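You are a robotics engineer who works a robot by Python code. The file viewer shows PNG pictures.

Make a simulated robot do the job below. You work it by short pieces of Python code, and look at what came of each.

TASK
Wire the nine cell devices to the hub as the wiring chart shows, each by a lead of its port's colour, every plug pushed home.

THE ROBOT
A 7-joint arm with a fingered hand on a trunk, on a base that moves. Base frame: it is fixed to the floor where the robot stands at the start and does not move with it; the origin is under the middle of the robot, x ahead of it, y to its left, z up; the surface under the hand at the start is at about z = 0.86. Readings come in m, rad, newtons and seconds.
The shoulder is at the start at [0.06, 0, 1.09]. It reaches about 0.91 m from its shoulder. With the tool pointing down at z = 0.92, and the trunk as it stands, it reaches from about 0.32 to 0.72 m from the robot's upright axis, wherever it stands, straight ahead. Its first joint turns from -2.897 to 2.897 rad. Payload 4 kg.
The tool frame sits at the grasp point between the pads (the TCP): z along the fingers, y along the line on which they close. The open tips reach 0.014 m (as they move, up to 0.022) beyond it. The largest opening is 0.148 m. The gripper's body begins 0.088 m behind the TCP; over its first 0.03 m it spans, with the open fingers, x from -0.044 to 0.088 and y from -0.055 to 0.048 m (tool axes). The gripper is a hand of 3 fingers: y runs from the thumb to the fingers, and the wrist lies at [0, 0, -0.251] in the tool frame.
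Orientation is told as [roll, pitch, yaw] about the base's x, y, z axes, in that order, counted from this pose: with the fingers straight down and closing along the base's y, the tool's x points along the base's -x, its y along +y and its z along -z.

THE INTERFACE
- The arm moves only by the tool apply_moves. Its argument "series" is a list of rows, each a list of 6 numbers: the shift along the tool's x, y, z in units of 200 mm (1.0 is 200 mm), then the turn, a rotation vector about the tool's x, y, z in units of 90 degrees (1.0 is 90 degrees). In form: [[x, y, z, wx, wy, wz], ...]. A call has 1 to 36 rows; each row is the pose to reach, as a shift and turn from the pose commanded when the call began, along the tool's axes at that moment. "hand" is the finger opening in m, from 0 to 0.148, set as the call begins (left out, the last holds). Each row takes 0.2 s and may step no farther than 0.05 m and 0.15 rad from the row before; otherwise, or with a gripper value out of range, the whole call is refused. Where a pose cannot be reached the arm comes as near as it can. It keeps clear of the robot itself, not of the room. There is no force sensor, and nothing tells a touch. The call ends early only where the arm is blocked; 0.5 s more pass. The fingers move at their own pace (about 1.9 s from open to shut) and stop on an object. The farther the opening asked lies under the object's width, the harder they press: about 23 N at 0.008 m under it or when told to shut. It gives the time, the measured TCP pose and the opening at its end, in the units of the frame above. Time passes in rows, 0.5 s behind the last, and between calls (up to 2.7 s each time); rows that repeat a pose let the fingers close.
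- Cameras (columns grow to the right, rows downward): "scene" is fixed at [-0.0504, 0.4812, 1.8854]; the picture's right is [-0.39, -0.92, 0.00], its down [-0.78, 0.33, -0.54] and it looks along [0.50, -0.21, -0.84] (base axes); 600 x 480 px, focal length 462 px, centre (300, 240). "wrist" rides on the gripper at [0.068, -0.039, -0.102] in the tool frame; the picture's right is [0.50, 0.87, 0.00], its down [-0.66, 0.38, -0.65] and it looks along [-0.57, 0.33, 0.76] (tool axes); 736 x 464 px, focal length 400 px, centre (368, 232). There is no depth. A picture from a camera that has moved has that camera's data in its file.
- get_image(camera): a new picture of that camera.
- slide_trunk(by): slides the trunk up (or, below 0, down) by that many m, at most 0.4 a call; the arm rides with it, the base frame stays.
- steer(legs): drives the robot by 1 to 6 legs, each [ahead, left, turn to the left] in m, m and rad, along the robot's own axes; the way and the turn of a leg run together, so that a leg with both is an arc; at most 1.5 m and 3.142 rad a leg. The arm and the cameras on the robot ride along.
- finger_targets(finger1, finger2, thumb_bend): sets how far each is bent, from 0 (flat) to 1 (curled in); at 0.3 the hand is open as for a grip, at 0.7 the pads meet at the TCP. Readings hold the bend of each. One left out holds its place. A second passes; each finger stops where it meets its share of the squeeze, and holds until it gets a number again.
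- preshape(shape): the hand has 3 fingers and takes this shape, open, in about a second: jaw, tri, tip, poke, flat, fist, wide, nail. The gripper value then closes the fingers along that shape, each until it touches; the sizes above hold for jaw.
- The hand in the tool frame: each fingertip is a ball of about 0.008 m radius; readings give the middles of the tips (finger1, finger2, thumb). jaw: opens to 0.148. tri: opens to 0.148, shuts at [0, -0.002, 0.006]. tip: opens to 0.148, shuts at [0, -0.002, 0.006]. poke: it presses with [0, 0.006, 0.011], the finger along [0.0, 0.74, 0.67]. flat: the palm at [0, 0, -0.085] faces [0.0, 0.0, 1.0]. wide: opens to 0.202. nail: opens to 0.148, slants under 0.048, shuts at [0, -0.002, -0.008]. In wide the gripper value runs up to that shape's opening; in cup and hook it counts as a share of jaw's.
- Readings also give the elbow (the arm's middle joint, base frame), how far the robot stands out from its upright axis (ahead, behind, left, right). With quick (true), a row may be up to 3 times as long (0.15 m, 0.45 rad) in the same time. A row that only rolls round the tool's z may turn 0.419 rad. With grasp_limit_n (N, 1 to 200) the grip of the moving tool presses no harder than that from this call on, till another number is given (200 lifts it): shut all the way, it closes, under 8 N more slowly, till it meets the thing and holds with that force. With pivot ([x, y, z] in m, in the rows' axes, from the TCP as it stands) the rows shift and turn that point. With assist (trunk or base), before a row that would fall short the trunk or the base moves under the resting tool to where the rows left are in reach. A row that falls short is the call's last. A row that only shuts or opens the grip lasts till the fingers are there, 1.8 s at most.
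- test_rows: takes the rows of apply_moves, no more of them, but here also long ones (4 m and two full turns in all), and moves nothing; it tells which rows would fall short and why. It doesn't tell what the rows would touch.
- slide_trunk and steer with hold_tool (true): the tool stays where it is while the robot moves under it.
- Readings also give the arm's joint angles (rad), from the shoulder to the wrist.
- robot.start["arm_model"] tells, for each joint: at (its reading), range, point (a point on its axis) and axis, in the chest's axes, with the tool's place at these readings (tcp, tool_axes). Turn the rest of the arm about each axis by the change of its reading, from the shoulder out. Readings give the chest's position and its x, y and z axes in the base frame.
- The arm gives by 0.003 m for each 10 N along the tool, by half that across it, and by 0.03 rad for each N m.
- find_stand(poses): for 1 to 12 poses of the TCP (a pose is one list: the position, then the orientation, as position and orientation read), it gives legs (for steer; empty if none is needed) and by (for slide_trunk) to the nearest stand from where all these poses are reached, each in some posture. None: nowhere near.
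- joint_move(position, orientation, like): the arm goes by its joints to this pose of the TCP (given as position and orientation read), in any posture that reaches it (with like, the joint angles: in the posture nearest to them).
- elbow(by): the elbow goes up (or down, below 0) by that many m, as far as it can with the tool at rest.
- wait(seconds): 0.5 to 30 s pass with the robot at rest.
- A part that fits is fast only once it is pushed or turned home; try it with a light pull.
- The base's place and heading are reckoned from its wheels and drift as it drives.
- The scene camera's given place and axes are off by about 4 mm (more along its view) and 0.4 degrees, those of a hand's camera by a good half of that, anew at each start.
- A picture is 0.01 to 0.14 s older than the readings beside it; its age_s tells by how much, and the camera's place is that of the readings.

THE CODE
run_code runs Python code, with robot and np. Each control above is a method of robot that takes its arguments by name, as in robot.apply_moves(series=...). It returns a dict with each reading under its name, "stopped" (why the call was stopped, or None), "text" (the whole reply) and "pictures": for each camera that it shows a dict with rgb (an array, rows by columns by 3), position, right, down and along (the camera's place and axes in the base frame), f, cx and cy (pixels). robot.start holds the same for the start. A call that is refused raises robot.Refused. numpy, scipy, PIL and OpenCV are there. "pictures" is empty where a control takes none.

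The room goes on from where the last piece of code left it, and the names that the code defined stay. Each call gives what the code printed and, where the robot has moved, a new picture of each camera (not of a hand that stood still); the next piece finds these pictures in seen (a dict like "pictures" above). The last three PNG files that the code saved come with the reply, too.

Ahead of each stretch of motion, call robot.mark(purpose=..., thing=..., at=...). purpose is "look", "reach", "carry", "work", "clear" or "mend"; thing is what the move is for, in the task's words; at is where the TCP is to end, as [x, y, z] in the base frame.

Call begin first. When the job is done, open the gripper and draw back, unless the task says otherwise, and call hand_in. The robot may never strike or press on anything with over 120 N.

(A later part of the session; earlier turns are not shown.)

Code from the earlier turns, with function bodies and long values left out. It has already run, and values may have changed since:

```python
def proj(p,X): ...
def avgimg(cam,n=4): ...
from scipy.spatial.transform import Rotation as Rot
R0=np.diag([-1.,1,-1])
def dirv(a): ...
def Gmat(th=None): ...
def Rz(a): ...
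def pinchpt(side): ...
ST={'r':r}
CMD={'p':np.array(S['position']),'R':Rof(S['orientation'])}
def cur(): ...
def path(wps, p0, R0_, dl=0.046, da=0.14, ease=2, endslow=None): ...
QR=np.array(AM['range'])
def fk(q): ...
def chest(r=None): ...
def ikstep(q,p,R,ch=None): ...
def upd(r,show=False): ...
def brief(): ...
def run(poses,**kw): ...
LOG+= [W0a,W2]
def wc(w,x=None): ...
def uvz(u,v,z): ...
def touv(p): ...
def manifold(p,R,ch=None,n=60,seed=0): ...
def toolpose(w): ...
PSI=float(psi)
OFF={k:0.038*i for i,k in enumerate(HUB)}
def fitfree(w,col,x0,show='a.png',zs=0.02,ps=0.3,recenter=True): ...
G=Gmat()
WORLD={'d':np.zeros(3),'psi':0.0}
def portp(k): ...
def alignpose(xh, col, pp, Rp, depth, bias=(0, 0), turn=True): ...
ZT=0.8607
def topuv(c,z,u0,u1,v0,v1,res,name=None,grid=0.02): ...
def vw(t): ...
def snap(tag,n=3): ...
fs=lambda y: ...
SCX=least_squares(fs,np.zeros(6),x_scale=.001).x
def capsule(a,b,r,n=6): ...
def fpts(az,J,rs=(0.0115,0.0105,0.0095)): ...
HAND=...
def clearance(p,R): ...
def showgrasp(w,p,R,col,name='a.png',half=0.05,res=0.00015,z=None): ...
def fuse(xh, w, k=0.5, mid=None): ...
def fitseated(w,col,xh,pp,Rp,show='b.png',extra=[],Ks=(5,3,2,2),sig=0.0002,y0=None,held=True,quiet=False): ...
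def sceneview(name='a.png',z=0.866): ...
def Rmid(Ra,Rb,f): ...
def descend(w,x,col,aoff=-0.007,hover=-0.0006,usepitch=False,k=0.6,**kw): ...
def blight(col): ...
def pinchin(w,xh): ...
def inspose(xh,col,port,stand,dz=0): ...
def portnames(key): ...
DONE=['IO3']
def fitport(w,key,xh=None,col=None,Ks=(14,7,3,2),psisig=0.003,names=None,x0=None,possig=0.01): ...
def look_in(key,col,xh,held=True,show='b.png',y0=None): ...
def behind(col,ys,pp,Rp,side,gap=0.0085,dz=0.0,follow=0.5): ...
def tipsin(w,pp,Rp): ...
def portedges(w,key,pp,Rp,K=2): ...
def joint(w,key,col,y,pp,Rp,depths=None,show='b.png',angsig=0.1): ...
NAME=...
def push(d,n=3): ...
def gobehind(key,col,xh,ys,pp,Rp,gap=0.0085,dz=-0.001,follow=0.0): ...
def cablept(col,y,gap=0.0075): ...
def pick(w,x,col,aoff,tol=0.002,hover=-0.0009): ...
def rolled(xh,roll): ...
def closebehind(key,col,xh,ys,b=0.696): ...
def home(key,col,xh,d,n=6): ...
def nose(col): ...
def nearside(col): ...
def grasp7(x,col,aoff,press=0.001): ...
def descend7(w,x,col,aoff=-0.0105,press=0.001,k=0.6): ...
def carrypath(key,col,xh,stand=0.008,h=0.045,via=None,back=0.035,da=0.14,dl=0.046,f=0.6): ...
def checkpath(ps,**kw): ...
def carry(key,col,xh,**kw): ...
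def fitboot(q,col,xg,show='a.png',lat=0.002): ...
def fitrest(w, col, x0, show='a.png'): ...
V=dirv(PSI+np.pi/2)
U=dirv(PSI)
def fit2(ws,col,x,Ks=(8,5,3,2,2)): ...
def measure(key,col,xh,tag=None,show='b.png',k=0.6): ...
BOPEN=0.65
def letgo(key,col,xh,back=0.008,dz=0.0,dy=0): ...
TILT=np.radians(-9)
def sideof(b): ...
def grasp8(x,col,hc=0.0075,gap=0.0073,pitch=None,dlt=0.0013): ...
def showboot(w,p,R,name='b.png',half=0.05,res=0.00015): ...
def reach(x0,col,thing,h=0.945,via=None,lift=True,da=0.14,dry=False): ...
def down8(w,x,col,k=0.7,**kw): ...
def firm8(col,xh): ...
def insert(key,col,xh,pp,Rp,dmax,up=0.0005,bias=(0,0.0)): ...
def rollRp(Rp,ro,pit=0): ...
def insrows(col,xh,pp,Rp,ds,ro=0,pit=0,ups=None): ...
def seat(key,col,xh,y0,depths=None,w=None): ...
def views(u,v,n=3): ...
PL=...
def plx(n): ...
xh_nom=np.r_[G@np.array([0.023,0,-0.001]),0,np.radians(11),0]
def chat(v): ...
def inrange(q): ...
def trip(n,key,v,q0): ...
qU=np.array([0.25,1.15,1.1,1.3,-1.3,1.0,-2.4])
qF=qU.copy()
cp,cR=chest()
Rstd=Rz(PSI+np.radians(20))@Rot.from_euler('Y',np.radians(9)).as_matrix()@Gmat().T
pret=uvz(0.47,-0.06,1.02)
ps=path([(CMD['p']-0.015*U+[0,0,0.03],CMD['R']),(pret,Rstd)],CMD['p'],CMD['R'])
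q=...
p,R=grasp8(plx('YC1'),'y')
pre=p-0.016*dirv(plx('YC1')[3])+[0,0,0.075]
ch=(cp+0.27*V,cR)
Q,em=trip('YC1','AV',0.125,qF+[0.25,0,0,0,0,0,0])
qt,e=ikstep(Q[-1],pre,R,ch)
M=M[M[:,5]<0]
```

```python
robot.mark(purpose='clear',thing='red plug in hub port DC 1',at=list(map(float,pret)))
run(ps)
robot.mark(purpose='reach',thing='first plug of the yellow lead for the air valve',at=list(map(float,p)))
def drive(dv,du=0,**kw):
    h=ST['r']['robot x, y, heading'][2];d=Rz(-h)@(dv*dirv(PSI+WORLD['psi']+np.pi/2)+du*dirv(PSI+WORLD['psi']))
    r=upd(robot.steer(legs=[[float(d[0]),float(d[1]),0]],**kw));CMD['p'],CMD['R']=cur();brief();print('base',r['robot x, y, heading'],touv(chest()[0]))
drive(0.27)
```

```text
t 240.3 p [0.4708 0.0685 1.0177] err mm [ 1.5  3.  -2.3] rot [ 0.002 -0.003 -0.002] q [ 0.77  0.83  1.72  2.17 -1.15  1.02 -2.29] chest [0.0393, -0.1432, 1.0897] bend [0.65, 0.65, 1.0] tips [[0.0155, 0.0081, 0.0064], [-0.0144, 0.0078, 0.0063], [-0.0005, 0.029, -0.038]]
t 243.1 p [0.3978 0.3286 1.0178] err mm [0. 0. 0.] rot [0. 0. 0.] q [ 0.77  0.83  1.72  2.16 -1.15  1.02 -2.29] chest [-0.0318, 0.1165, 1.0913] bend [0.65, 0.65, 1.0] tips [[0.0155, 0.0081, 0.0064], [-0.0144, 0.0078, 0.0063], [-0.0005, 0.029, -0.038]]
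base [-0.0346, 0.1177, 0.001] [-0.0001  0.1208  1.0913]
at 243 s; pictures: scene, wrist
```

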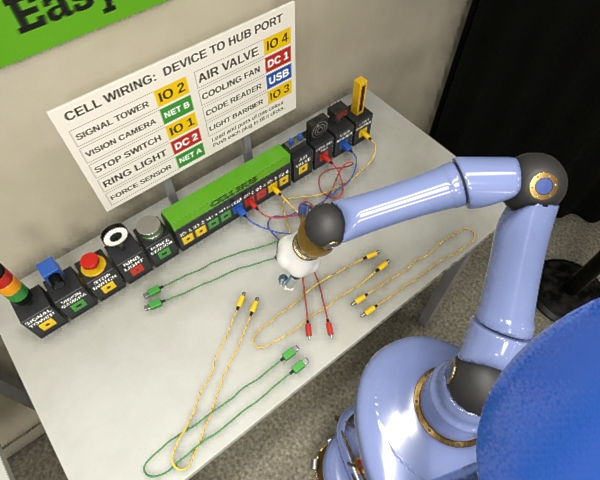

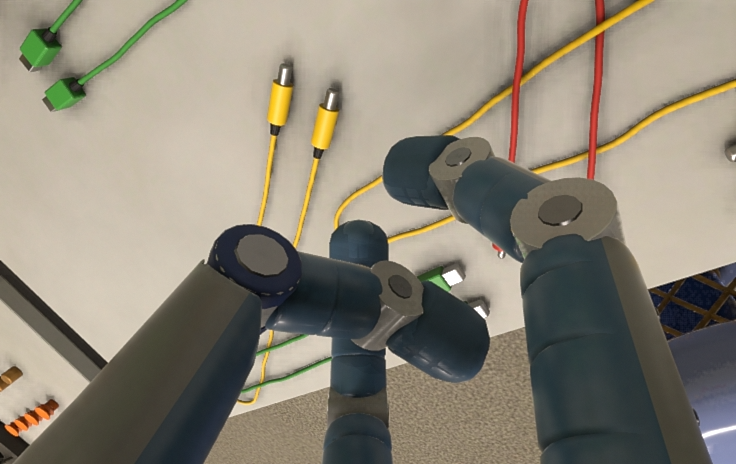

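```python
import inspect
p,R=grasp8(plx('YC1'),'y')
print(p,pre,touv(pre))
robot.mark(purpose='reach',thing='yellow plug for the air valve',at=list(map(float,p)))
try:
    r=upd(robot.joint_move(position=list(map(float,pre)),orientation=list(map(float,Rot.from_matrix(R@R0.T).as_euler('xyz'))),like=list(map(float,qt))),show=True)
    CMD['p'],CMD['R']=cur();brief()
except robot.Refused as e: print('refused',e)
```

```text
[0.3354 0.1474 0.8769] [0.3399 0.132  0.9519] [0.3626 0.0382 0.9519]
t: 247.0
position: [0.3397, 0.1318, 0.9516]
orientation: [-0.364, -0.001, -2.856]
width: 0.0361
shape: fingers
bend: [0.65, 0.65, 1.0]
fingertips: [[0.0155, 0.0081, 0.0064], [-0.0144, 0.0078, 0.0063], [0.0001, 0.0291, -0.0386]]
joint angles: [1.335, 1.272, 1.723, 2.224, 2.204, -1.302, -1.004]
elbow: [0.1374, -0.1885, 1.1935]
trunk travel left (down, up): [-0.525, 0.065]
robot x, y, heading: [-0.0345, 0.1175, 0.001]
stands out: [0.466, 0.318, 0.34, 0.38]
chest position: [-0.0318, 0.1162, 1.0917]
chest axes: [[1.0, 0.0035, 0.0], [-0.0035, 1.0, 0.0001], [0.0, -0.0001, 1.0]]
t 247.0 p [0.3397 0.1318 0.9516] err mm [0. 0. 0.] rot [0. 0. 0.] q [ 1.34  1.27  1.72  2.22  2.2  -1.3  -1.  ] chest [-0.0318, 0.1162, 1.0917] bend [0.65, 0.65, 1.0] tips [[0.0155, 0.0081, 0.0064], [-0.0144, 0.0078, 0.0063], [0.0001, 0.0291, -0.0386]]
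at 247 s; pictures: scene, wrist
```

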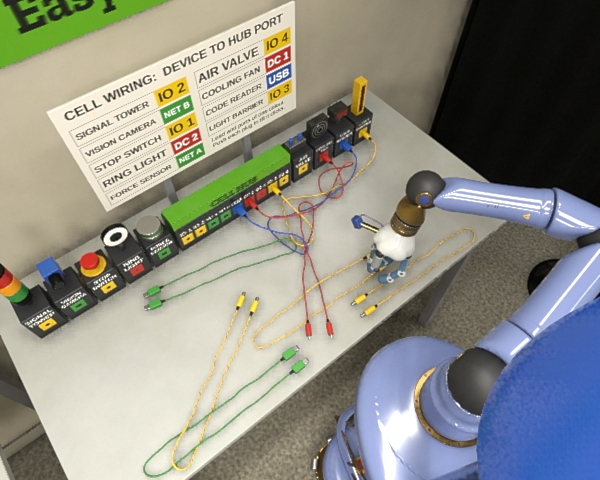

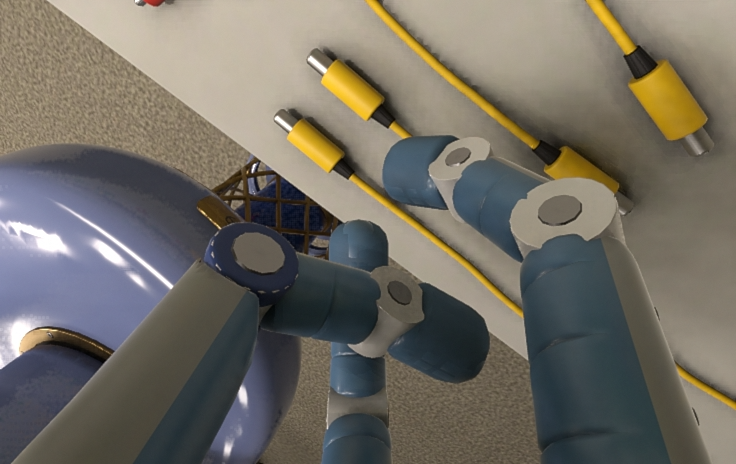

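```python
w=snap('pre');x=fitfree(w,'y',plx('YC1'),zs=0.001,ps=0.02);print(touv(x[:3]),np.degrees(x[3]-PSI))
x2=fitfree(w,'y',plx('YC2'),zs=0.001,ps=0.02,show='c.png');print(touv(x2[:3]),np.degrees(x2[3]-PSI))
p,R=grasp8(x,'y');showboot(w,p,R);print(p,touv(p))
```

```text
plug y [0.3282 0.1663 0.8676] above rest mm -0.0 yaw 1.785 pitch,roll deg [-0.1  0. ] [(80, 0.97), (30, 0.83), (24, 1.0)]
[0.3604 0.0743 0.8676] 87.05279761969544
plug y [0.293  0.1587 0.8674] above rest mm -0.2 yaw 1.786 pitch,roll deg [-0.  0.] [(72, 0.99), (26, 0.88), (22, 1.0)]
[0.3244 0.0762 0.8674] 87.1007771009526
[0.332  0.1489 0.8769] [0.3594 0.0565 0.8769]
at 247 s; pictures: a.png, c.png, b.png
```

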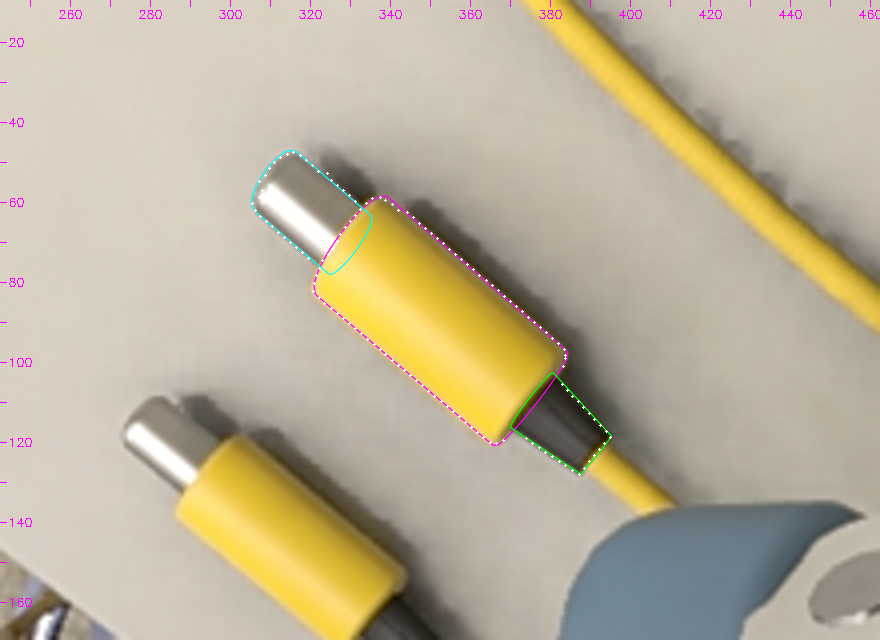

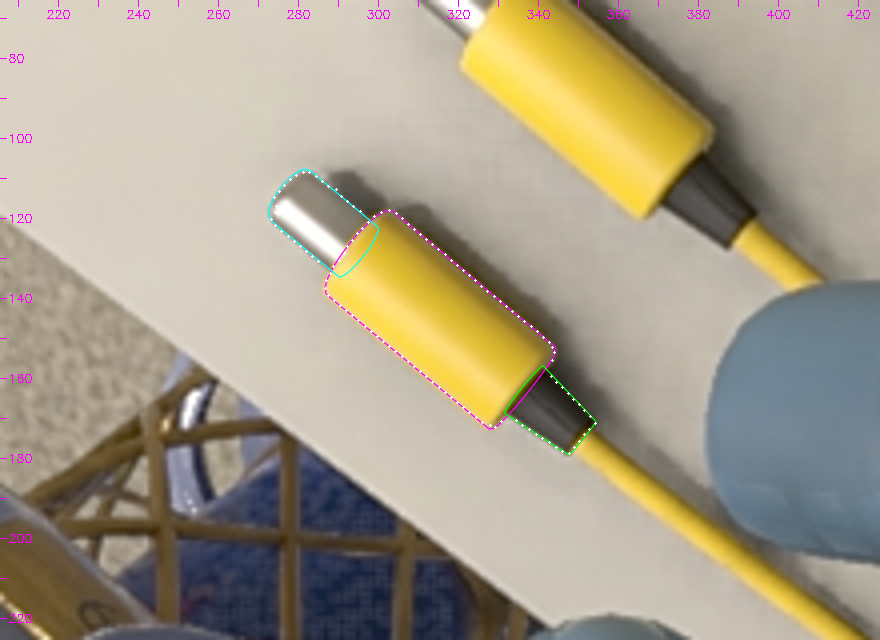

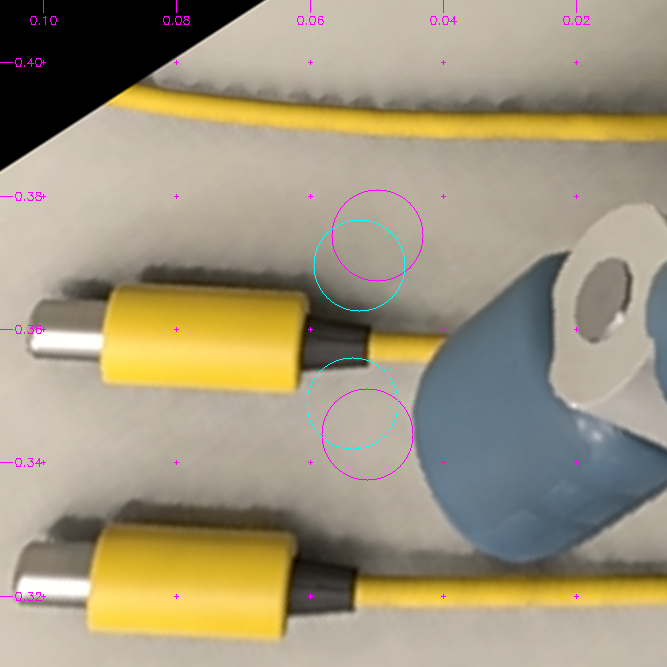

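```python
CMD['p']=pre.copy();CMD['R']=grasp8(plx('YC1'),'y')[1];w['cp']=CMD['p'].copy();w['cR']=CMD['R'].copy()
q,xh=down8(w,x,'y',hc=0.0060)
T=np.array(q['r']['fingertips']);tp,tR=toolpose(q);print('tip heights',((T[:2]@tR.T+tp)[:,2]-ZT)*1e3)
```

```text
t 248.6 p [0.3332 0.1495 0.8776] err mm [ 0.7 -0.1  1.8] rot [-0.005 -0.001  0.003] q [ 1.29  1.31  1.52  2.33  2.   -1.11 -0.87] chest [-0.0319, 0.1161, 1.0918] bend [0.66, 0.66, 1.0] tips [[0.0151, 0.007, 0.0048], [-0.0144, 0.0081, 0.0046], [0.0003, 0.0281, -0.0375]]
hand: centre(G) mm [19.9 -0.2 -7. ] ypr [ 0.3  8.4 -0. ] pinch in plug mm [-23.9  -0.    2.7] half gap 14.8 tip(G) [45.3 -0.  -3.2] [(116, 0.98), (43, 0.88), (23, 0.87)]
first contact at [-22.    0.3   2. ]
tip heights [10.9951 10.7306]
at 249 s; pictures: scene, wrist, a.png
```

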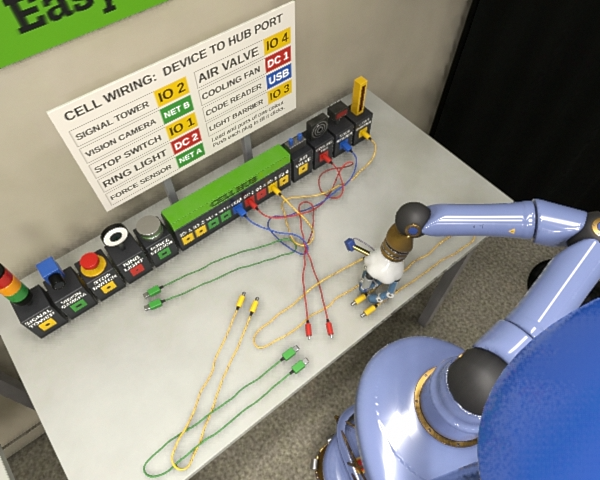

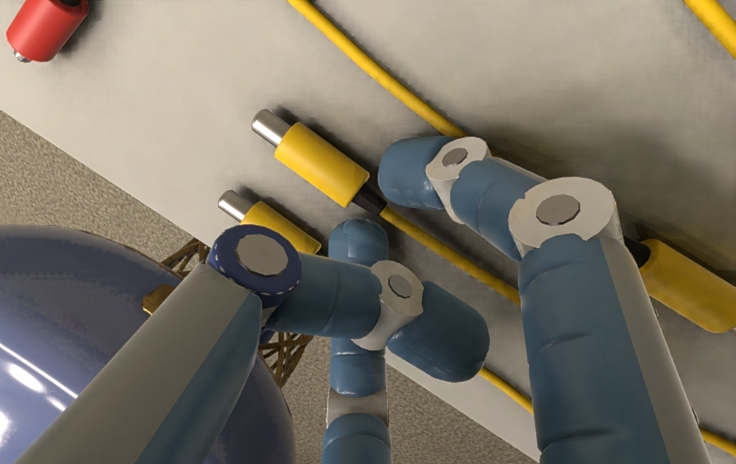

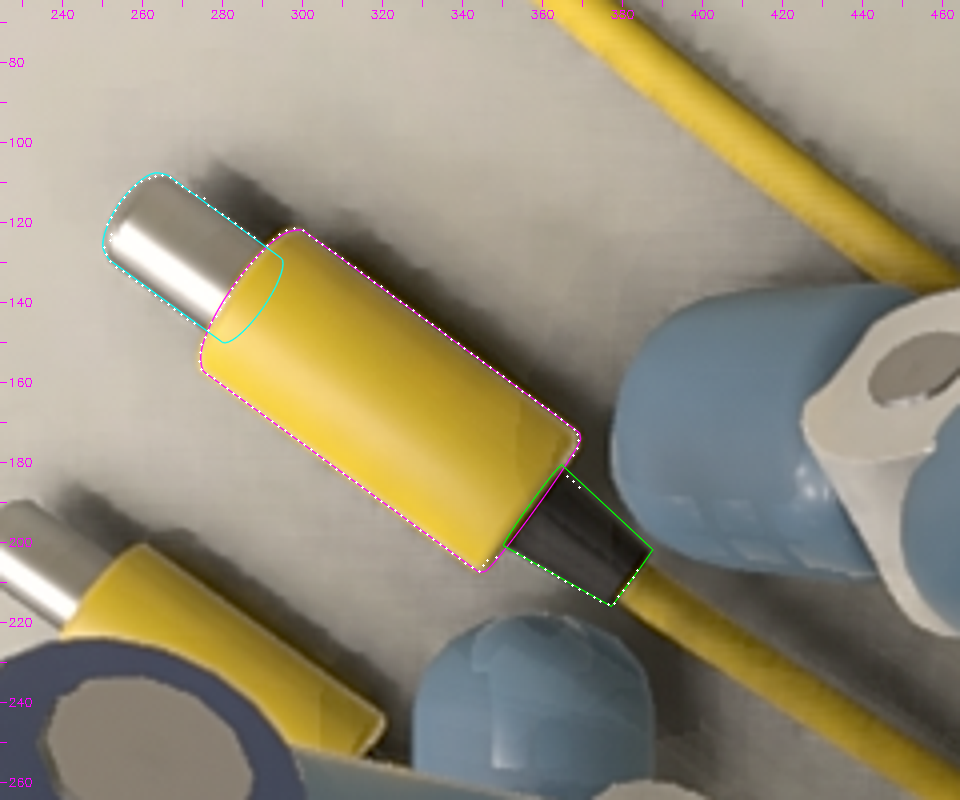

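```python
q,xh=firm8('y',xh)
```

```text
t 249.6 p [0.3332 0.1502 0.8752] err mm [ 0.7  0.6 -0.6] rot [-0.003  0.001  0.004] q [ 1.29  1.31  1.51  2.33  2.   -1.1  -0.87] chest [-0.0317, 0.1163, 1.0917] bend [0.71, 0.71, 1.0] tips [[0.0091, 0.0037, 0.0012], [-0.0086, 0.0018, 0.0024], [0.0003, 0.0281, -0.0375]]
hand: centre(G) mm [20.9 -2.3 -2. ] ypr [-1.   6.8 -0. ] pinch in plug mm [-22.3   1.6   1.7] half gap 8.8 tip(G) [46.4 -2.7  1. ] [(116, 0.97), (44, 0.93), (4, 1.0)]
at 250 s; pictures: scene, wrist, a.png
```

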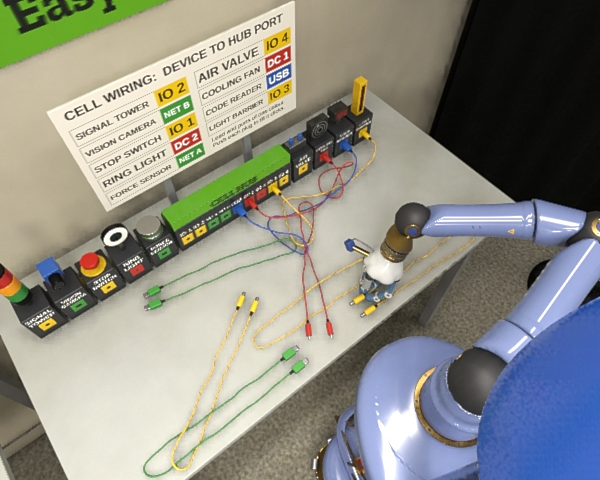

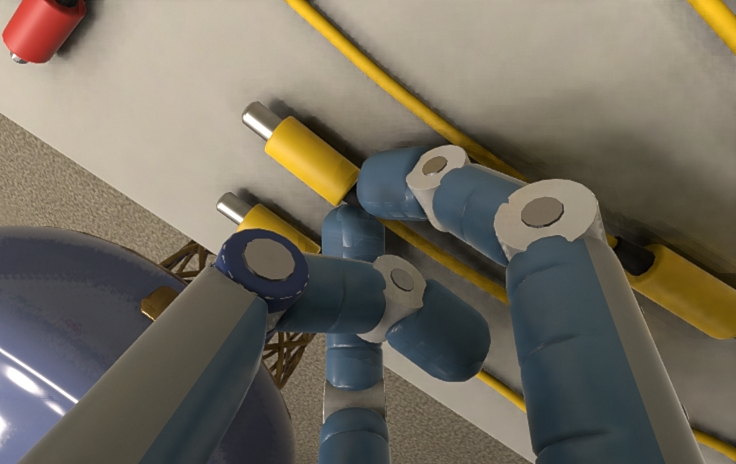

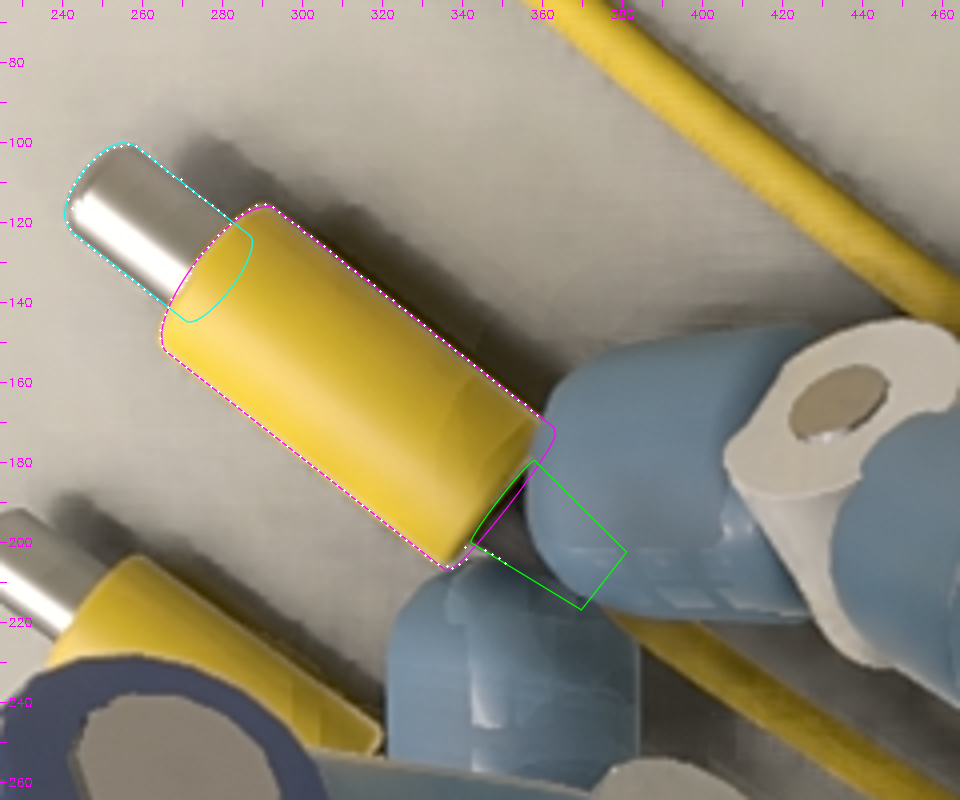

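```python
q,xh=firm8('y',xh)
ps,P=carrypath('AV','y',xh,stand=0.010,via=[(uvz(0.42,0.04,0.955),0.25),(uvz(0.56,-0.03,0.965),0.7)])
checkpath(ps)
for p_,R_ in ps: print(touv(p_).round(3),np.degrees(np.arctan2(*(R_@G[:,0])[[1,0]])-PSI).round(0))
sceneview('c.png')
```

```text
t 250.7 p [0.3332 0.1502 0.8753] err mm [ 0.7  0.6 -0.5] rot [-0.003  0.001  0.004] q [ 1.29  1.31  1.51  2.33  2.   -1.1  -0.87] chest [-0.0317, 0.1162, 1.0917] bend [0.72, 0.72, 1.0] tips [[0.0096, 0.0005, 0.0011], [-0.0072, -0.0009, 0.0009], [0.0, 0.0284, -0.0377]]
hand: centre(G) mm [23.  -2.5  0.4] ypr [-1.5  7.6  0. ] pinch in plug mm [-22.3   0.7   1.8] half gap 8.4 tip(G) [48.5 -3.2  3.8] [(118, 0.98), (46, 0.91), (4, 0.75)]
rows 14 min clearance 40.8 every row is in reach
[0.36  0.057 0.891] 85.0
[0.365 0.056 0.915] 80.0
[0.393 0.048 0.943] 72.0
[0.424 0.039 0.956] 64.0
[0.452 0.026 0.959] 56.0
[0.481 0.01  0.962] 48.0
[ 0.51  -0.007  0.964] 40.0
[ 0.54  -0.022  0.965] 32.0
[ 0.57  -0.033  0.964] 24.0
[ 0.599 -0.042  0.95 ] 17.0
[ 0.628 -0.05   0.929] 9.0
[ 0.654 -0.057  0.915] 3.0
[ 0.675 -0.057  0.906] 2.0
[ 0.686 -0.056  0.902] 1.0
at 251 s; pictures: scene, wrist, a.png, c.png
```

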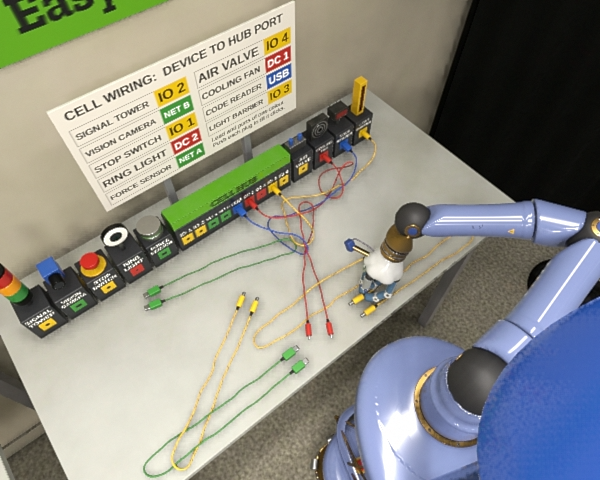

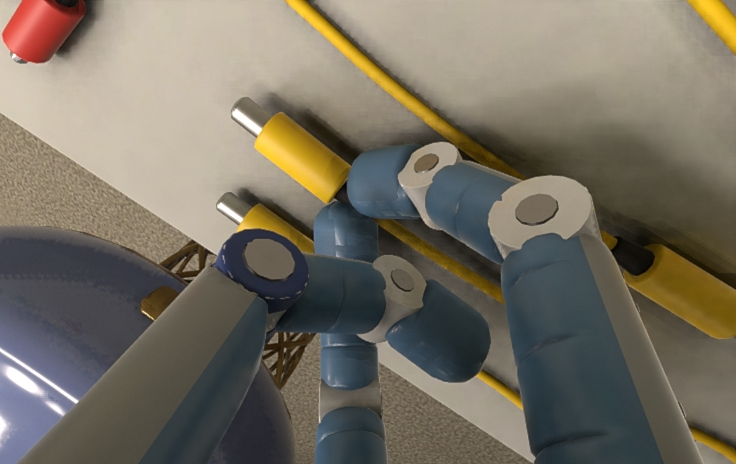

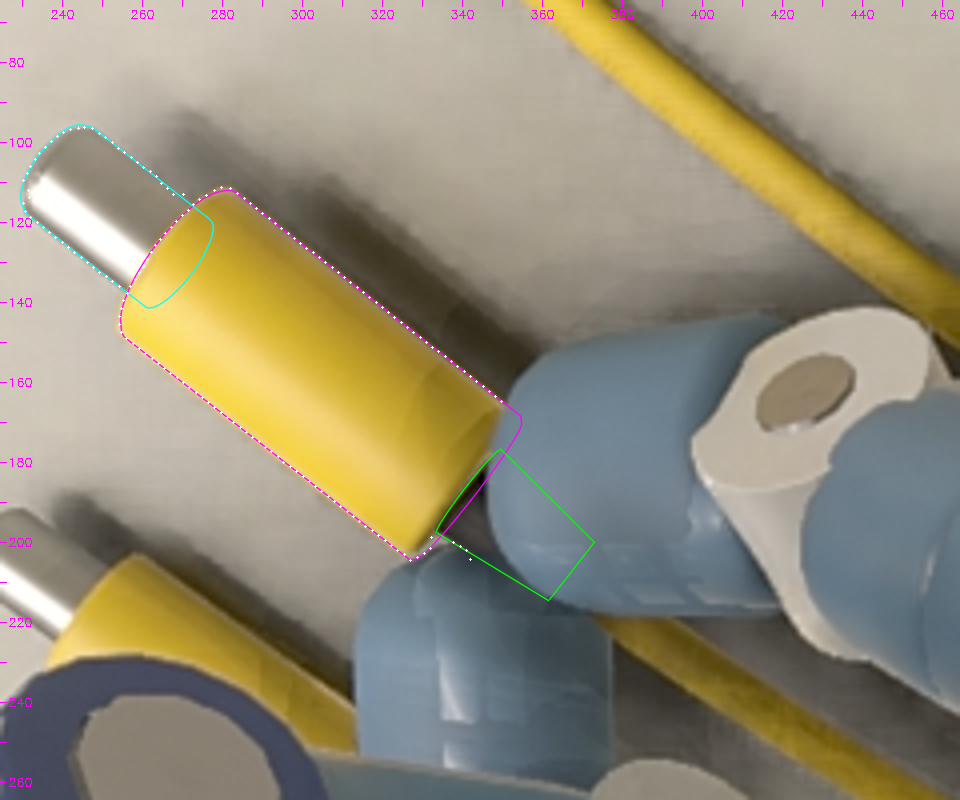

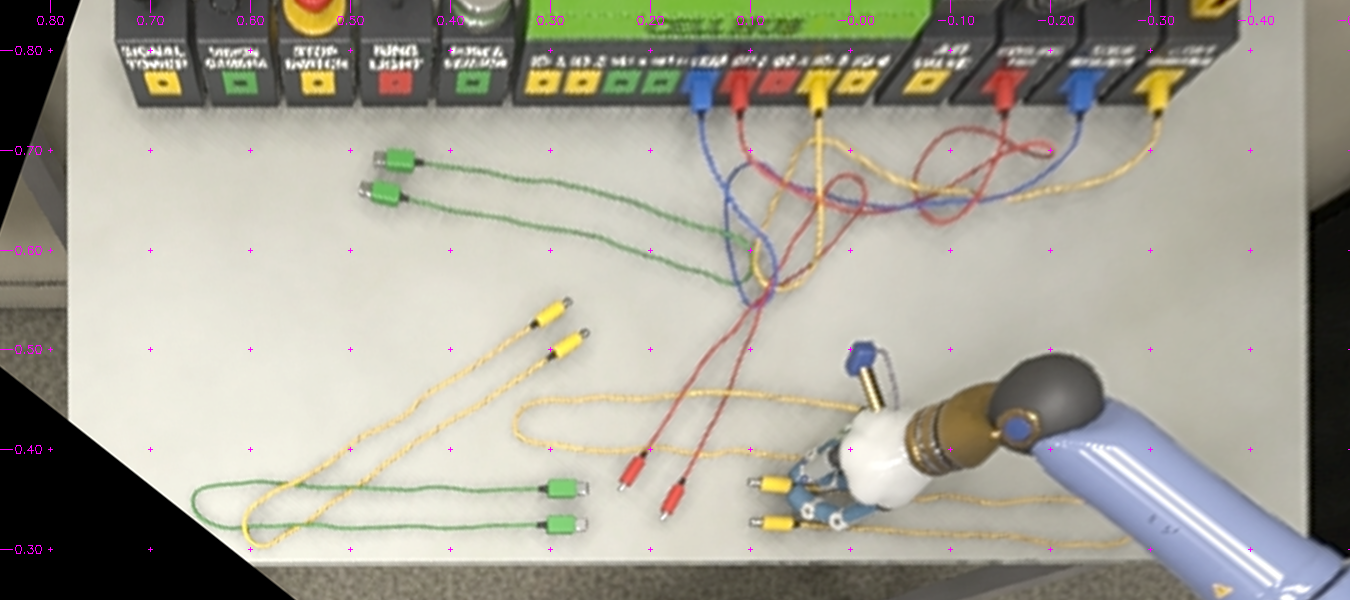

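```python
w,xh,pp,Rp=carry('AV','y',xh,stand=0.010,via=[(uvz(0.42,0.04,0.96),0.25),(uvz(0.56,-0.03,0.965),0.7)])
```

```text
rows 14 min clearance 40.8 every row is in reach
t 253.9 p [0.6772 0.1259 0.902 ] err mm [ 0.7  0.2 -0.3] rot [0.002 0.001 0.001] q [ 0.63  1.17  1.15  1.35  1.96 -0.91  0.32] chest [-0.0317, 0.1163, 1.0909] bend [0.72, 0.72, 1.0] tips [[0.0079, 0.0007, 0.0014], [-0.0072, -0.0004, 0.0005], [0.0, 0.0284, -0.0377]]
hand: centre(G) mm [24.  -1.1 -2.8] ypr [-3.2  9.2  0. ] pinch in plug mm [-23.1  -0.5   5.7] half gap 7.6 tip(G) [49.4 -2.6  1.3] [(115, 0.99), (46, 0.93), (2, 1.0)]
port AV shift uvz mm [-0.9  1.1 -0.3] rot [-0.      0.0004 -0.0012] {'IO4': (73, 1.0), 'DC2': (12, 1.0), 'AV': (103, 1.0)}
tip from socket (in, left, up) mm [-9.33 -1.79 -2.62] ypr [-1.7  1.6 -0.1]
at 254 s; pictures: scene, wrist, b.png
```

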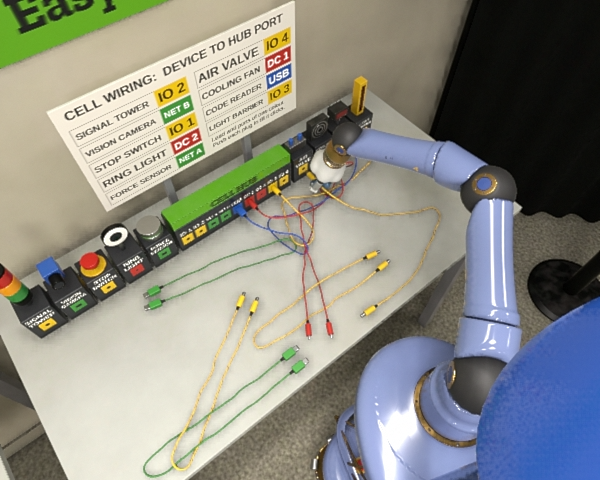

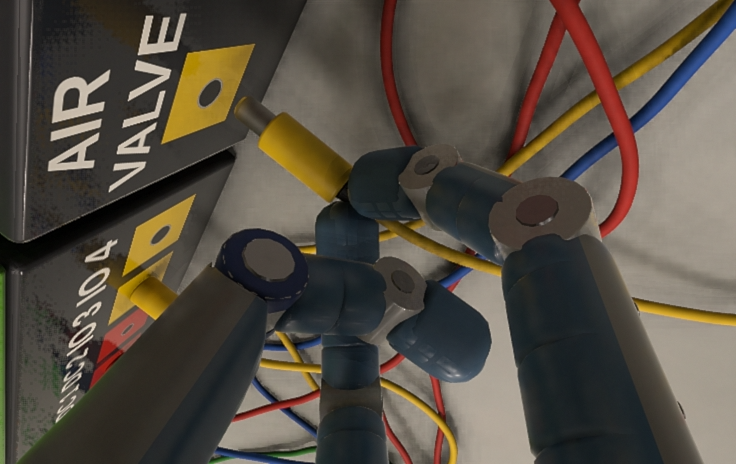

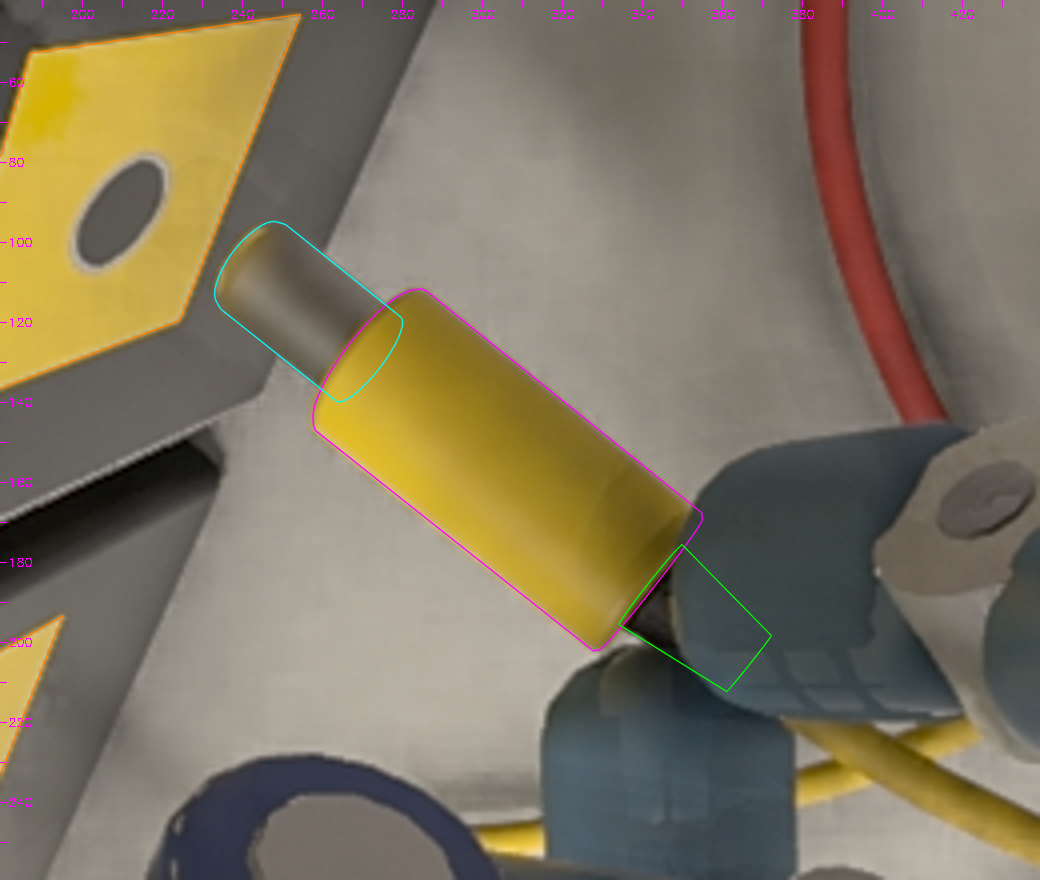

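```python
WORLD['d']=np.array(WORLD['d'])+Rz(PSI)@np.array([-0.0006,0.0008,-0.0002])
insert('AV','y',xh,pp,Rp,0.0125)
w,ys,pp,Rp=seat('AV','y',xh,[(0.006,0.0),(0.009,0.0),(0.0118,0)]);print('cable',(cablept('y',ys)*1e3).round(1))
```

```text
clearance {'f1': 32.1, 'f2': 33.8, 'th': 16.9, 'cam': 51.9, 'palm': 40.7}
rows 6 min clearance 16.9 every row is in reach
t 255.4 p [0.6953 0.1304 0.9067] err mm [-2.3 -1.4 -0.1] rot [-0.002  0.001 -0.001] q [ 0.56  1.21  1.16  1.19  2.   -0.99  0.22] chest [-0.0323, 0.1161, 1.0909] bend [0.71, 0.71, 1.0] tips [[0.0077, 0.0042, 0.0016], [-0.0074, 0.0021, 0.0016], [0.0, 0.0284, -0.0377]]
port AV shift uvz mm [-0.1 -1.1  0.1] rot [-0.     -0.      0.0004] {'AV': (63, 1.0)}
seated: depth mm 6.3 of 11.8 off [0. 0.] ypr [-1.2  2.6  0. ] pinch in plug [-21.6  -0.6   6.2] [(104, 0.99), (28, 0.93), (1, 1.0)]
joint: depth 6.24 off [0.06 0.05] ypr [-1.   2.6  0. ] port shift [ 0.  0. -0.] cost 16.3 [104, 28, 1] {'IO4': 10, 'AV': 96}
tips [[-41.9, -7.4, 4.0], [-40.7, 7.8, 4.7]]
cable [-40.8   0.8  -1.8]
at 255 s; pictures: scene, wrist, b.png
```

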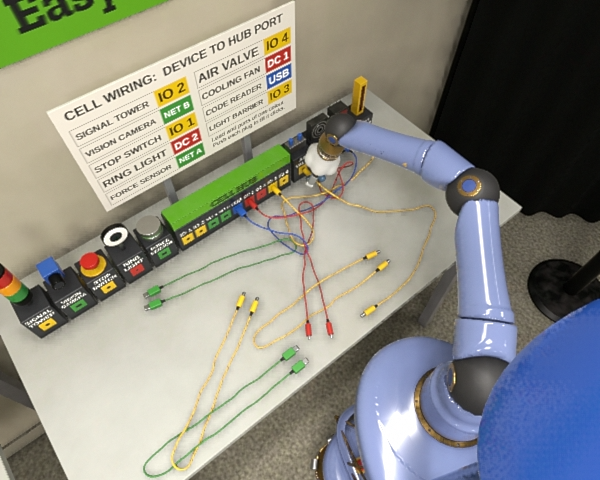

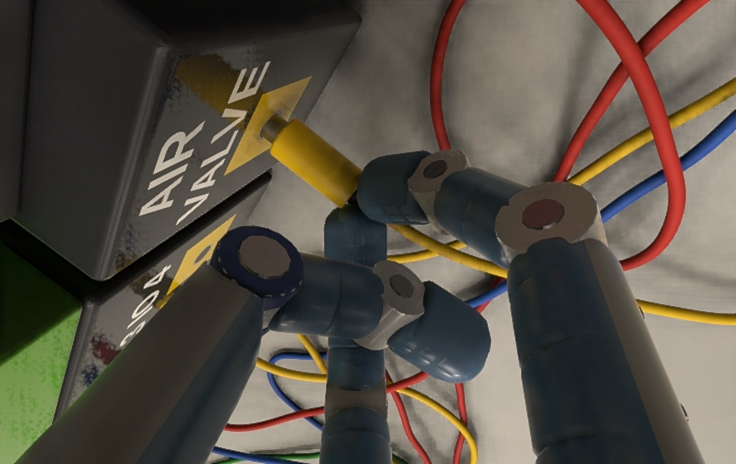

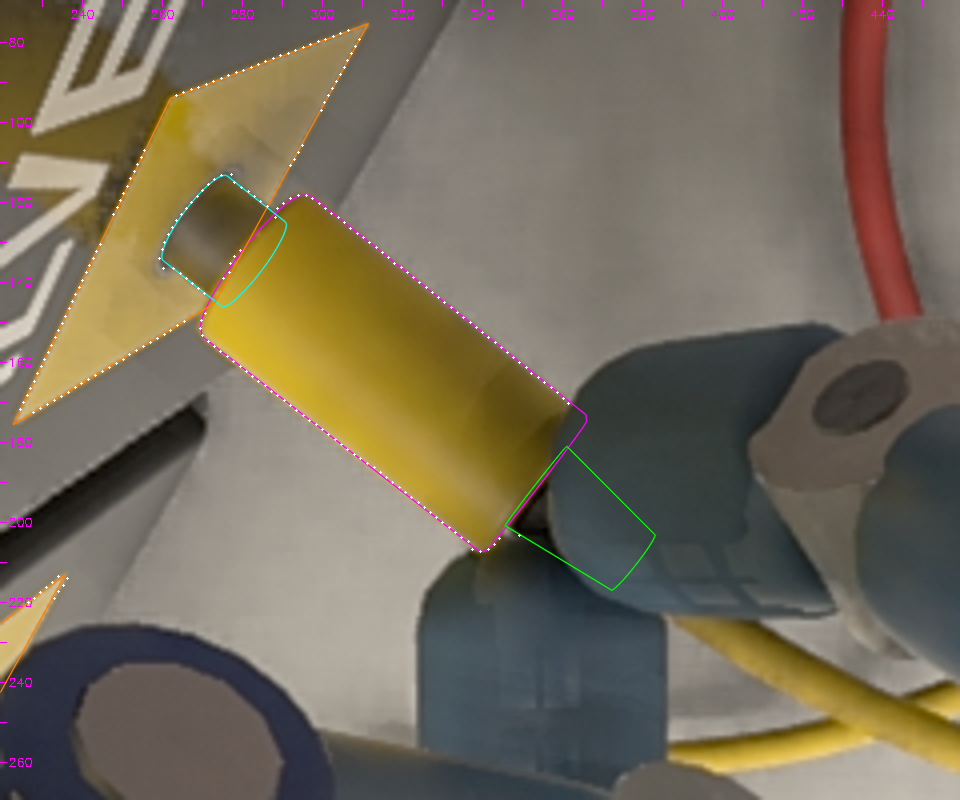

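```python
w,ys,pp,Rp=home('AV','y',xh,[0.0088,-0.0006,0.0028],5)
```

```text
t 256.8 p [0.703  0.1314 0.9099] err mm [-3.3 -2.1  0.3] rot [-0.005  0.004 -0.003] q [ 0.53  1.23  1.16  1.13  2.   -1.02  0.19] chest [-0.0328, 0.1156, 1.0899] bend [0.7, 0.71, 1.0] tips [[0.008, 0.0065, 0.0021], [-0.0072, 0.0056, 0.0026], [0.0001, 0.0281, -0.0396]]
port AV shift uvz mm [-0.3 -0.2  1.4] rot [ 0.     -0.      0.0002] {'AV': (77, 0.96)}
seated: depth mm 10.4 of 11.8 off [-0. -0.] ypr [-2.   7.8 -0. ] pinch in plug [-19.5  -1.7   9.7] [(101, 0.96), (14, 0.43), 0]
joint: depth 10.25 off [ 0.   -0.01] ypr [-1.  6. -0.] port shift [ 0.2  0.4 -0.7] cost 15.6 [102, 15, 0] {'AV': 60}
tips [[-36.1, -8.5, 5.6], [-35.9, 6.8, 5.5]]
cable [-36.6   0.7  -3.9]
at 257 s; pictures: scene, wrist, b.png
```

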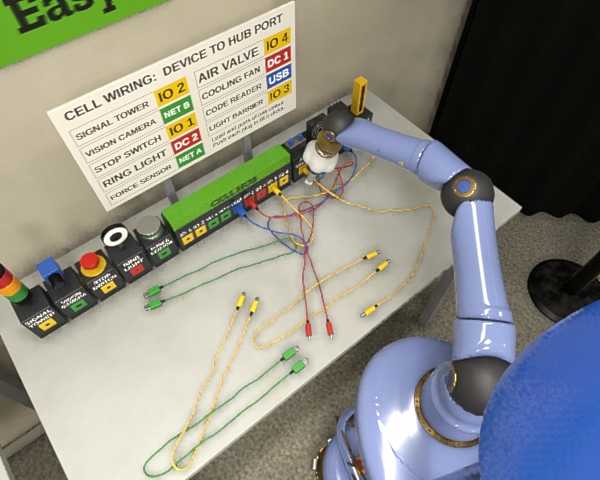

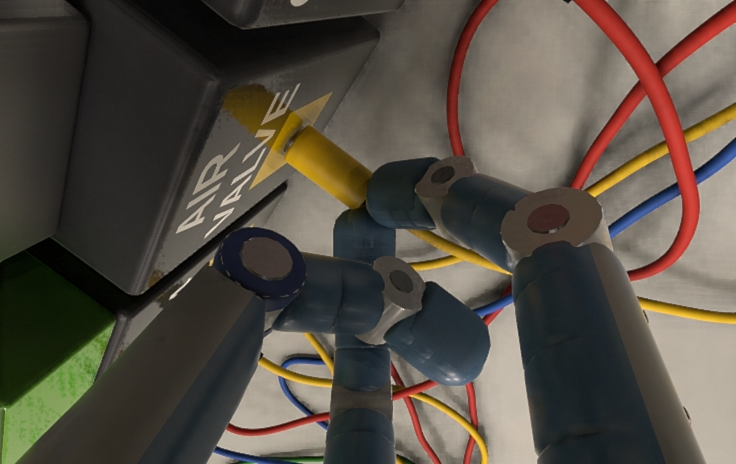

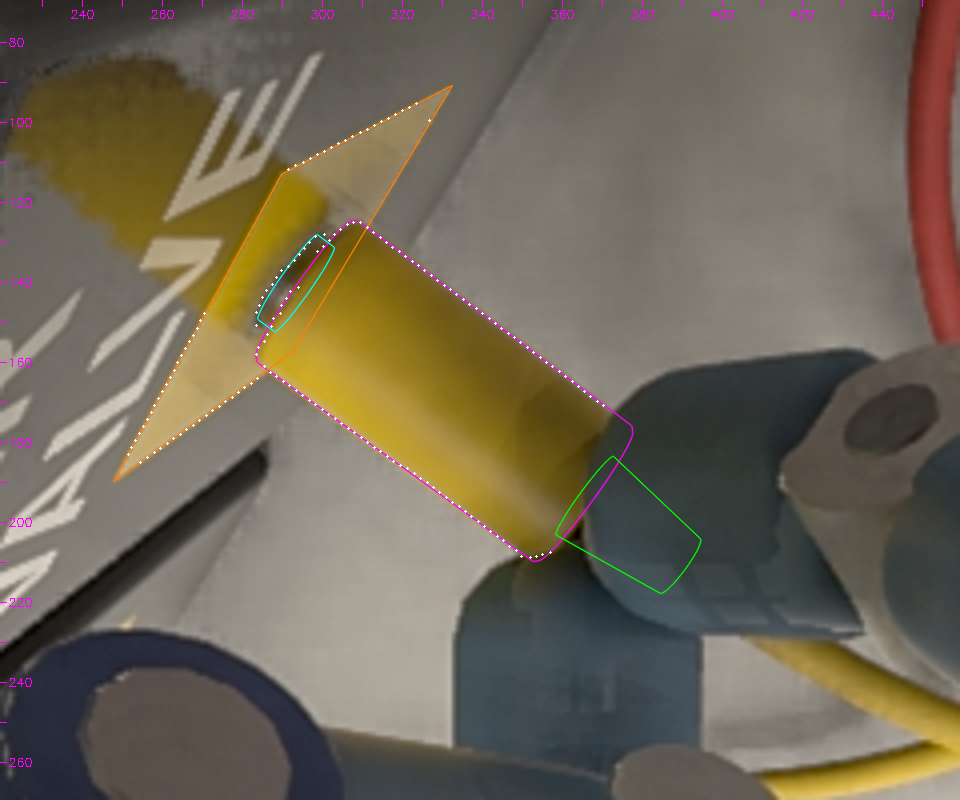

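```python
print(G,TILT,{k:(m.min(0).round(3),m.max(0).round(3)) for k,m in HAND.items()})
tp,tR=toolpose(w);print(clearance(tp,tR));print(np.degrees(Rot.from_matrix(Rp.T@G).as_euler('ZYX')))
for q_ in LOG[-30:]:
    print(q_['tag'],q_['r']['t'],q_['r']['bend'],q_['r']['fingertips'],clearance(*toolpose(q_))['th'])
```

```text
[[ 0.    -1.     0.   ]
 [-0.866 -0.    -0.5  ]
 [ 0.5    0.    -0.866]] -0.15707963267948966 {'f1': (array([ 0.006, -0.   , -0.105]), array([0.053, 0.035, 0.015])), 'f2': (array([-0.053, -0.   , -0.105]), array([-0.006,  0.035,  0.015])), 'th': (array([-0.011, -0.045, -0.105]), array([ 0.011,  0.037, -0.018])), 'cam': (array([ 0.054, -0.062, -0.126]), array([ 0.098, -0.02 , -0.09 ])), 'palm': (array([-0.05 , -0.05 , -0.136]), array([ 0.05 ,  0.05 , -0.088]))}
{'f1': 27.4, 'f2': 29.1, 'th': 12.0, 'cam': 53.2, 'palm': 42.5}
[3.1023 9.4497 0.2173]
laid 196.7 [0.65, 0.65, 1.0] [[0.0153, 0.009, 0.0059], [-0.014, 0.0083, 0.0061], [0.0004, 0.0277, -0.0418]] 40.0
laid 197.7 [0.65, 0.65, 0.99] [[0.0153, 0.009, 0.0059], [-0.014, 0.0083, 0.0061], [0.0001, 0.0277, -0.0384]] 42.4
laid 200.1 [0.47, 0.65, 1.0] [[0.0454, 0.0259, 0.0061], [-0.014, 0.0083, 0.0061], [0.0001, 0.0277, -0.0384]] 44.3
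laid 204.0 [0.46, 0.65, 0.99] [[0.0454, 0.0259, 0.0061], [-0.014, 0.0083, 0.0061], [0.0001, 0.0277, -0.0384]] 43.2
laid 205.6 [0.23, 0.65, 1.0] [[0.0787, 0.0454, -0.0018], [-0.014, 0.0083, 0.0061], [0.0001, 0.0277, -0.0384]] 43.2
laid 205.6 [0.23, 0.65, 1.0] [[0.0787, 0.0454, -0.0018], [-0.014, 0.0083, 0.0061], [0.0001, 0.0277, -0.0384]] 43.2
pre 208.7 [0.65, 0.65, 1.0] [[0.0151, 0.0087, 0.0054], [-0.014, 0.0083, 0.0061], [0.0001, 0.0277, -0.0384]] 65.8
at 210.1 [0.65, 0.65, 1.0] [[0.0155, 0.0079, 0.0058], [-0.014, 0.0083, 0.0061], [0.0001, 0.0277, -0.0384]] 50.5
firm 211.8 [0.72, 0.72, 1.0] [[0.0078, 0.0003, 0.0007], [-0.0071, 0.0004, 0.001], [0.0002, 0.0276, -0.0411]] 50.2
lift 212.6 [0.72, 0.72, 1.0] [[0.0078, 0.0003, 0.0007], [-0.0071, 0.0004, 0.001], [-0.0005, 0.0258, -0.0414]] 50.6
CF 214.1 [0.72, 0.72, 1.0] [[0.0078, 0.0003, 0.0007], [-0.0071, 0.0004, 0.001], [-0.0005, 0.0258, -0.0414]] 31.7
CFin 215.8 [0.71, 0.71, 1.0] [[0.008, 0.004, 0.0018], [-0.0071, 0.0037, 0.0016], [0.0, 0.028, -0.0413]] 17.2
CFin 216.7 [0.71, 0.71, 1.0] [[0.0068, 0.0055, 0.0021], [-0.0069, 0.0054, 0.002], [-0.0004, 0.0271, -0.0406]] 10.2
CFin 218.7 [0.65, 0.65, 1.0] [[0.0143, 0.008, 0.0048], [-0.0152, 0.0091, 0.0052], [-0.0006, 0.0288, -0.0388]] 14.2
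pre 223.7 [0.65, 0.65, 0.99] [[0.0143, 0.008, 0.0048], [-0.0148, 0.0087, 0.0062], [0.0, 0.0283, -0.0376]] 278.7
at 224.7 [0.65, 0.65, 1.0] [[0.0143, 0.008, 0.0048], [-0.0149, 0.0089, 0.0044], [0.0, 0.0283, -0.0376]] 290.8
firm 226.7 [0.7, 0.7, 1.0] [[0.009, 0.0033, 0.0033], [-0.0093, 0.0031, 0.0031], [-0.0003, 0.0266, -0.0411]] 290.6
firm 227.6 [0.71, 0.72, 1.0] [[0.0081, 0.0001, 0.0012], [-0.0085, -0.0008, 0.0026], [-0.0003, 0.0266, -0.0411]] 290.6
DC1 232.9 [0.72, 0.72, 1.0] [[0.006, 0.0, 0.0007], [-0.0055, -0.0004, 0.002], [-0.0003, 0.0266, -0.0411]] 30.5
DC1in 234.8 [0.71, 0.71, 1.0] [[0.0068, 0.0033, 0.0021], [-0.006, 0.0032, 0.0019], [0.0005, 0.0266, -0.0427]] 16.2
DC1in 235.9 [0.71, 0.71, 1.0] [[0.0069, 0.005, 0.0025], [-0.0061, 0.0052, 0.0029], [0.0, 0.0285, -0.0399]] 9.2
DC1in 235.9 [0.71, 0.71, 1.0] [[0.0069, 0.005, 0.0025], [-0.0061, 0.0052, 0.0029], [0.0, 0.0285, -0.0399]] 9.2
DC1in 237.8 [0.65, 0.65, 1.0] [[0.0152, 0.0089, 0.0054], [-0.0144, 0.0078, 0.0063], [0.0001, 0.0274, -0.0414]] 11.8
pre 247.0 [0.65, 0.65, 1.0] [[0.0155, 0.0081, 0.0064], [-0.0144, 0.0078, 0.0063], [0.0001, 0.0291, -0.0386]] 371.3
at 248.6 [0.66, 0.66, 1.0] [[0.0151, 0.007, 0.0048], [-0.0144, 0.0081, 0.0046], [0.0003, 0.0281, -0.0375]] 372.9
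firm 249.6 [0.71, 0.71, 1.0] [[0.0091, 0.0037, 0.0012], [-0.0086, 0.0018, 0.0024], [0.0003, 0.0281, -0.0375]] 372.6
firm 250.7 [0.72, 0.72, 1.0] [[0.0096, 0.0005, 0.0011], [-0.0072, -0.0009, 0.0009], [0.0, 0.0284, -0.0377]] 372.6
AV 253.9 [0.72, 0.72, 1.0] [[0.0079, 0.0007, 0.0014], [-0.0072, -0.0004, 0.0005], [0.0, 0.0284, -0.0377]] 40.8
AVin 255.4 [0.71, 0.71, 1.0] [[0.0077, 0.0042, 0.0016], [-0.0074, 0.0021, 0.0016], [0.0, 0.0284, -0.0377]] 19.9
AVin 256.8 [0.7, 0.71, 1.0] [[0.008, 0.0065, 0.0021], [-0.0072, 0.0056, 0.0026], [0.0001, 0.0281, -0.0396]] 12.0
at 257 s; pictures: none, as the robot has not moved
```

```python
robot.mark(purpose='work',thing='plug into '+NAME['AV'],at=list(map(float,CMD['p']+CMD['R']@Rp@[-0.008,0,-0.002])))
push([-0.008,0,-0.002],2)
upd(robot.finger_targets(finger1=BOPEN,finger2=BOPEN));brief()
w,ys,pp,Rp=seat('AV','y',xh,[(0.0102,0.0),(0.0102,0.08)])
print('cable',(cablept('y',ys)*1e3).round(1),'first contact would be',(Rp.T@(pinchpt(0.0103)-pp)*1e3).round(1))
```

```text
t 258.4 p [0.6979 0.1317 0.9065] err mm [-0.7  0.3 -1.1] rot [-0.002 -0.004  0.001] q [ 0.56  1.21  1.16  1.18  2.   -0.99  0.21] chest [-0.0329, 0.116, 1.0903] bend [0.72, 0.72, 1.0] tips [[0.008, 0.0006, 0.0005], [-0.0071, 0.0006, 0.0016], [-0.0002, 0.0279, -0.0414]]
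t 259.6 p [0.6972 0.1311 0.9076] err mm [-1.4 -0.3  0. ] rot [-0.002 -0.004  0.001] q [ 0.56  1.21  1.16  1.19  2.   -0.99  0.21] chest [-0.0332, 0.1159, 1.0903] bend [0.65, 0.65, 1.0] tips [[0.0155, 0.0095, 0.0058], [-0.0155, 0.0083, 0.007], [-0.0004, 0.0285, -0.0394]]
port AV shift uvz mm [-1.   0.2 -0.4] rot [ 0.      0.0001 -0.    ] {'AV': (52, 1.0)}
seated: depth mm 11.4 of 11.8 off [0. 0.] ypr [-1.6  4.2  0. ] pinch in plug [-28.8  -1.7   2.3] [(92, 0.98), 0, (37, 0.97)]
joint: depth 11.37 off [0.05 0.03] ypr [-1.3  4.1  0. ] port shift [ 0.   0.1 -0.1] cost 9.6 [92, 0, 37] {'AV': 74}
tips [[-43.2, -16.0, -0.5], [-43.3, 15.0, -1.1]]
cable [-35.6   0.9  -2.5] first contact would be [-40.6  -0.4   0.6]
at 260 s; pictures: scene, wrist, b.png
```

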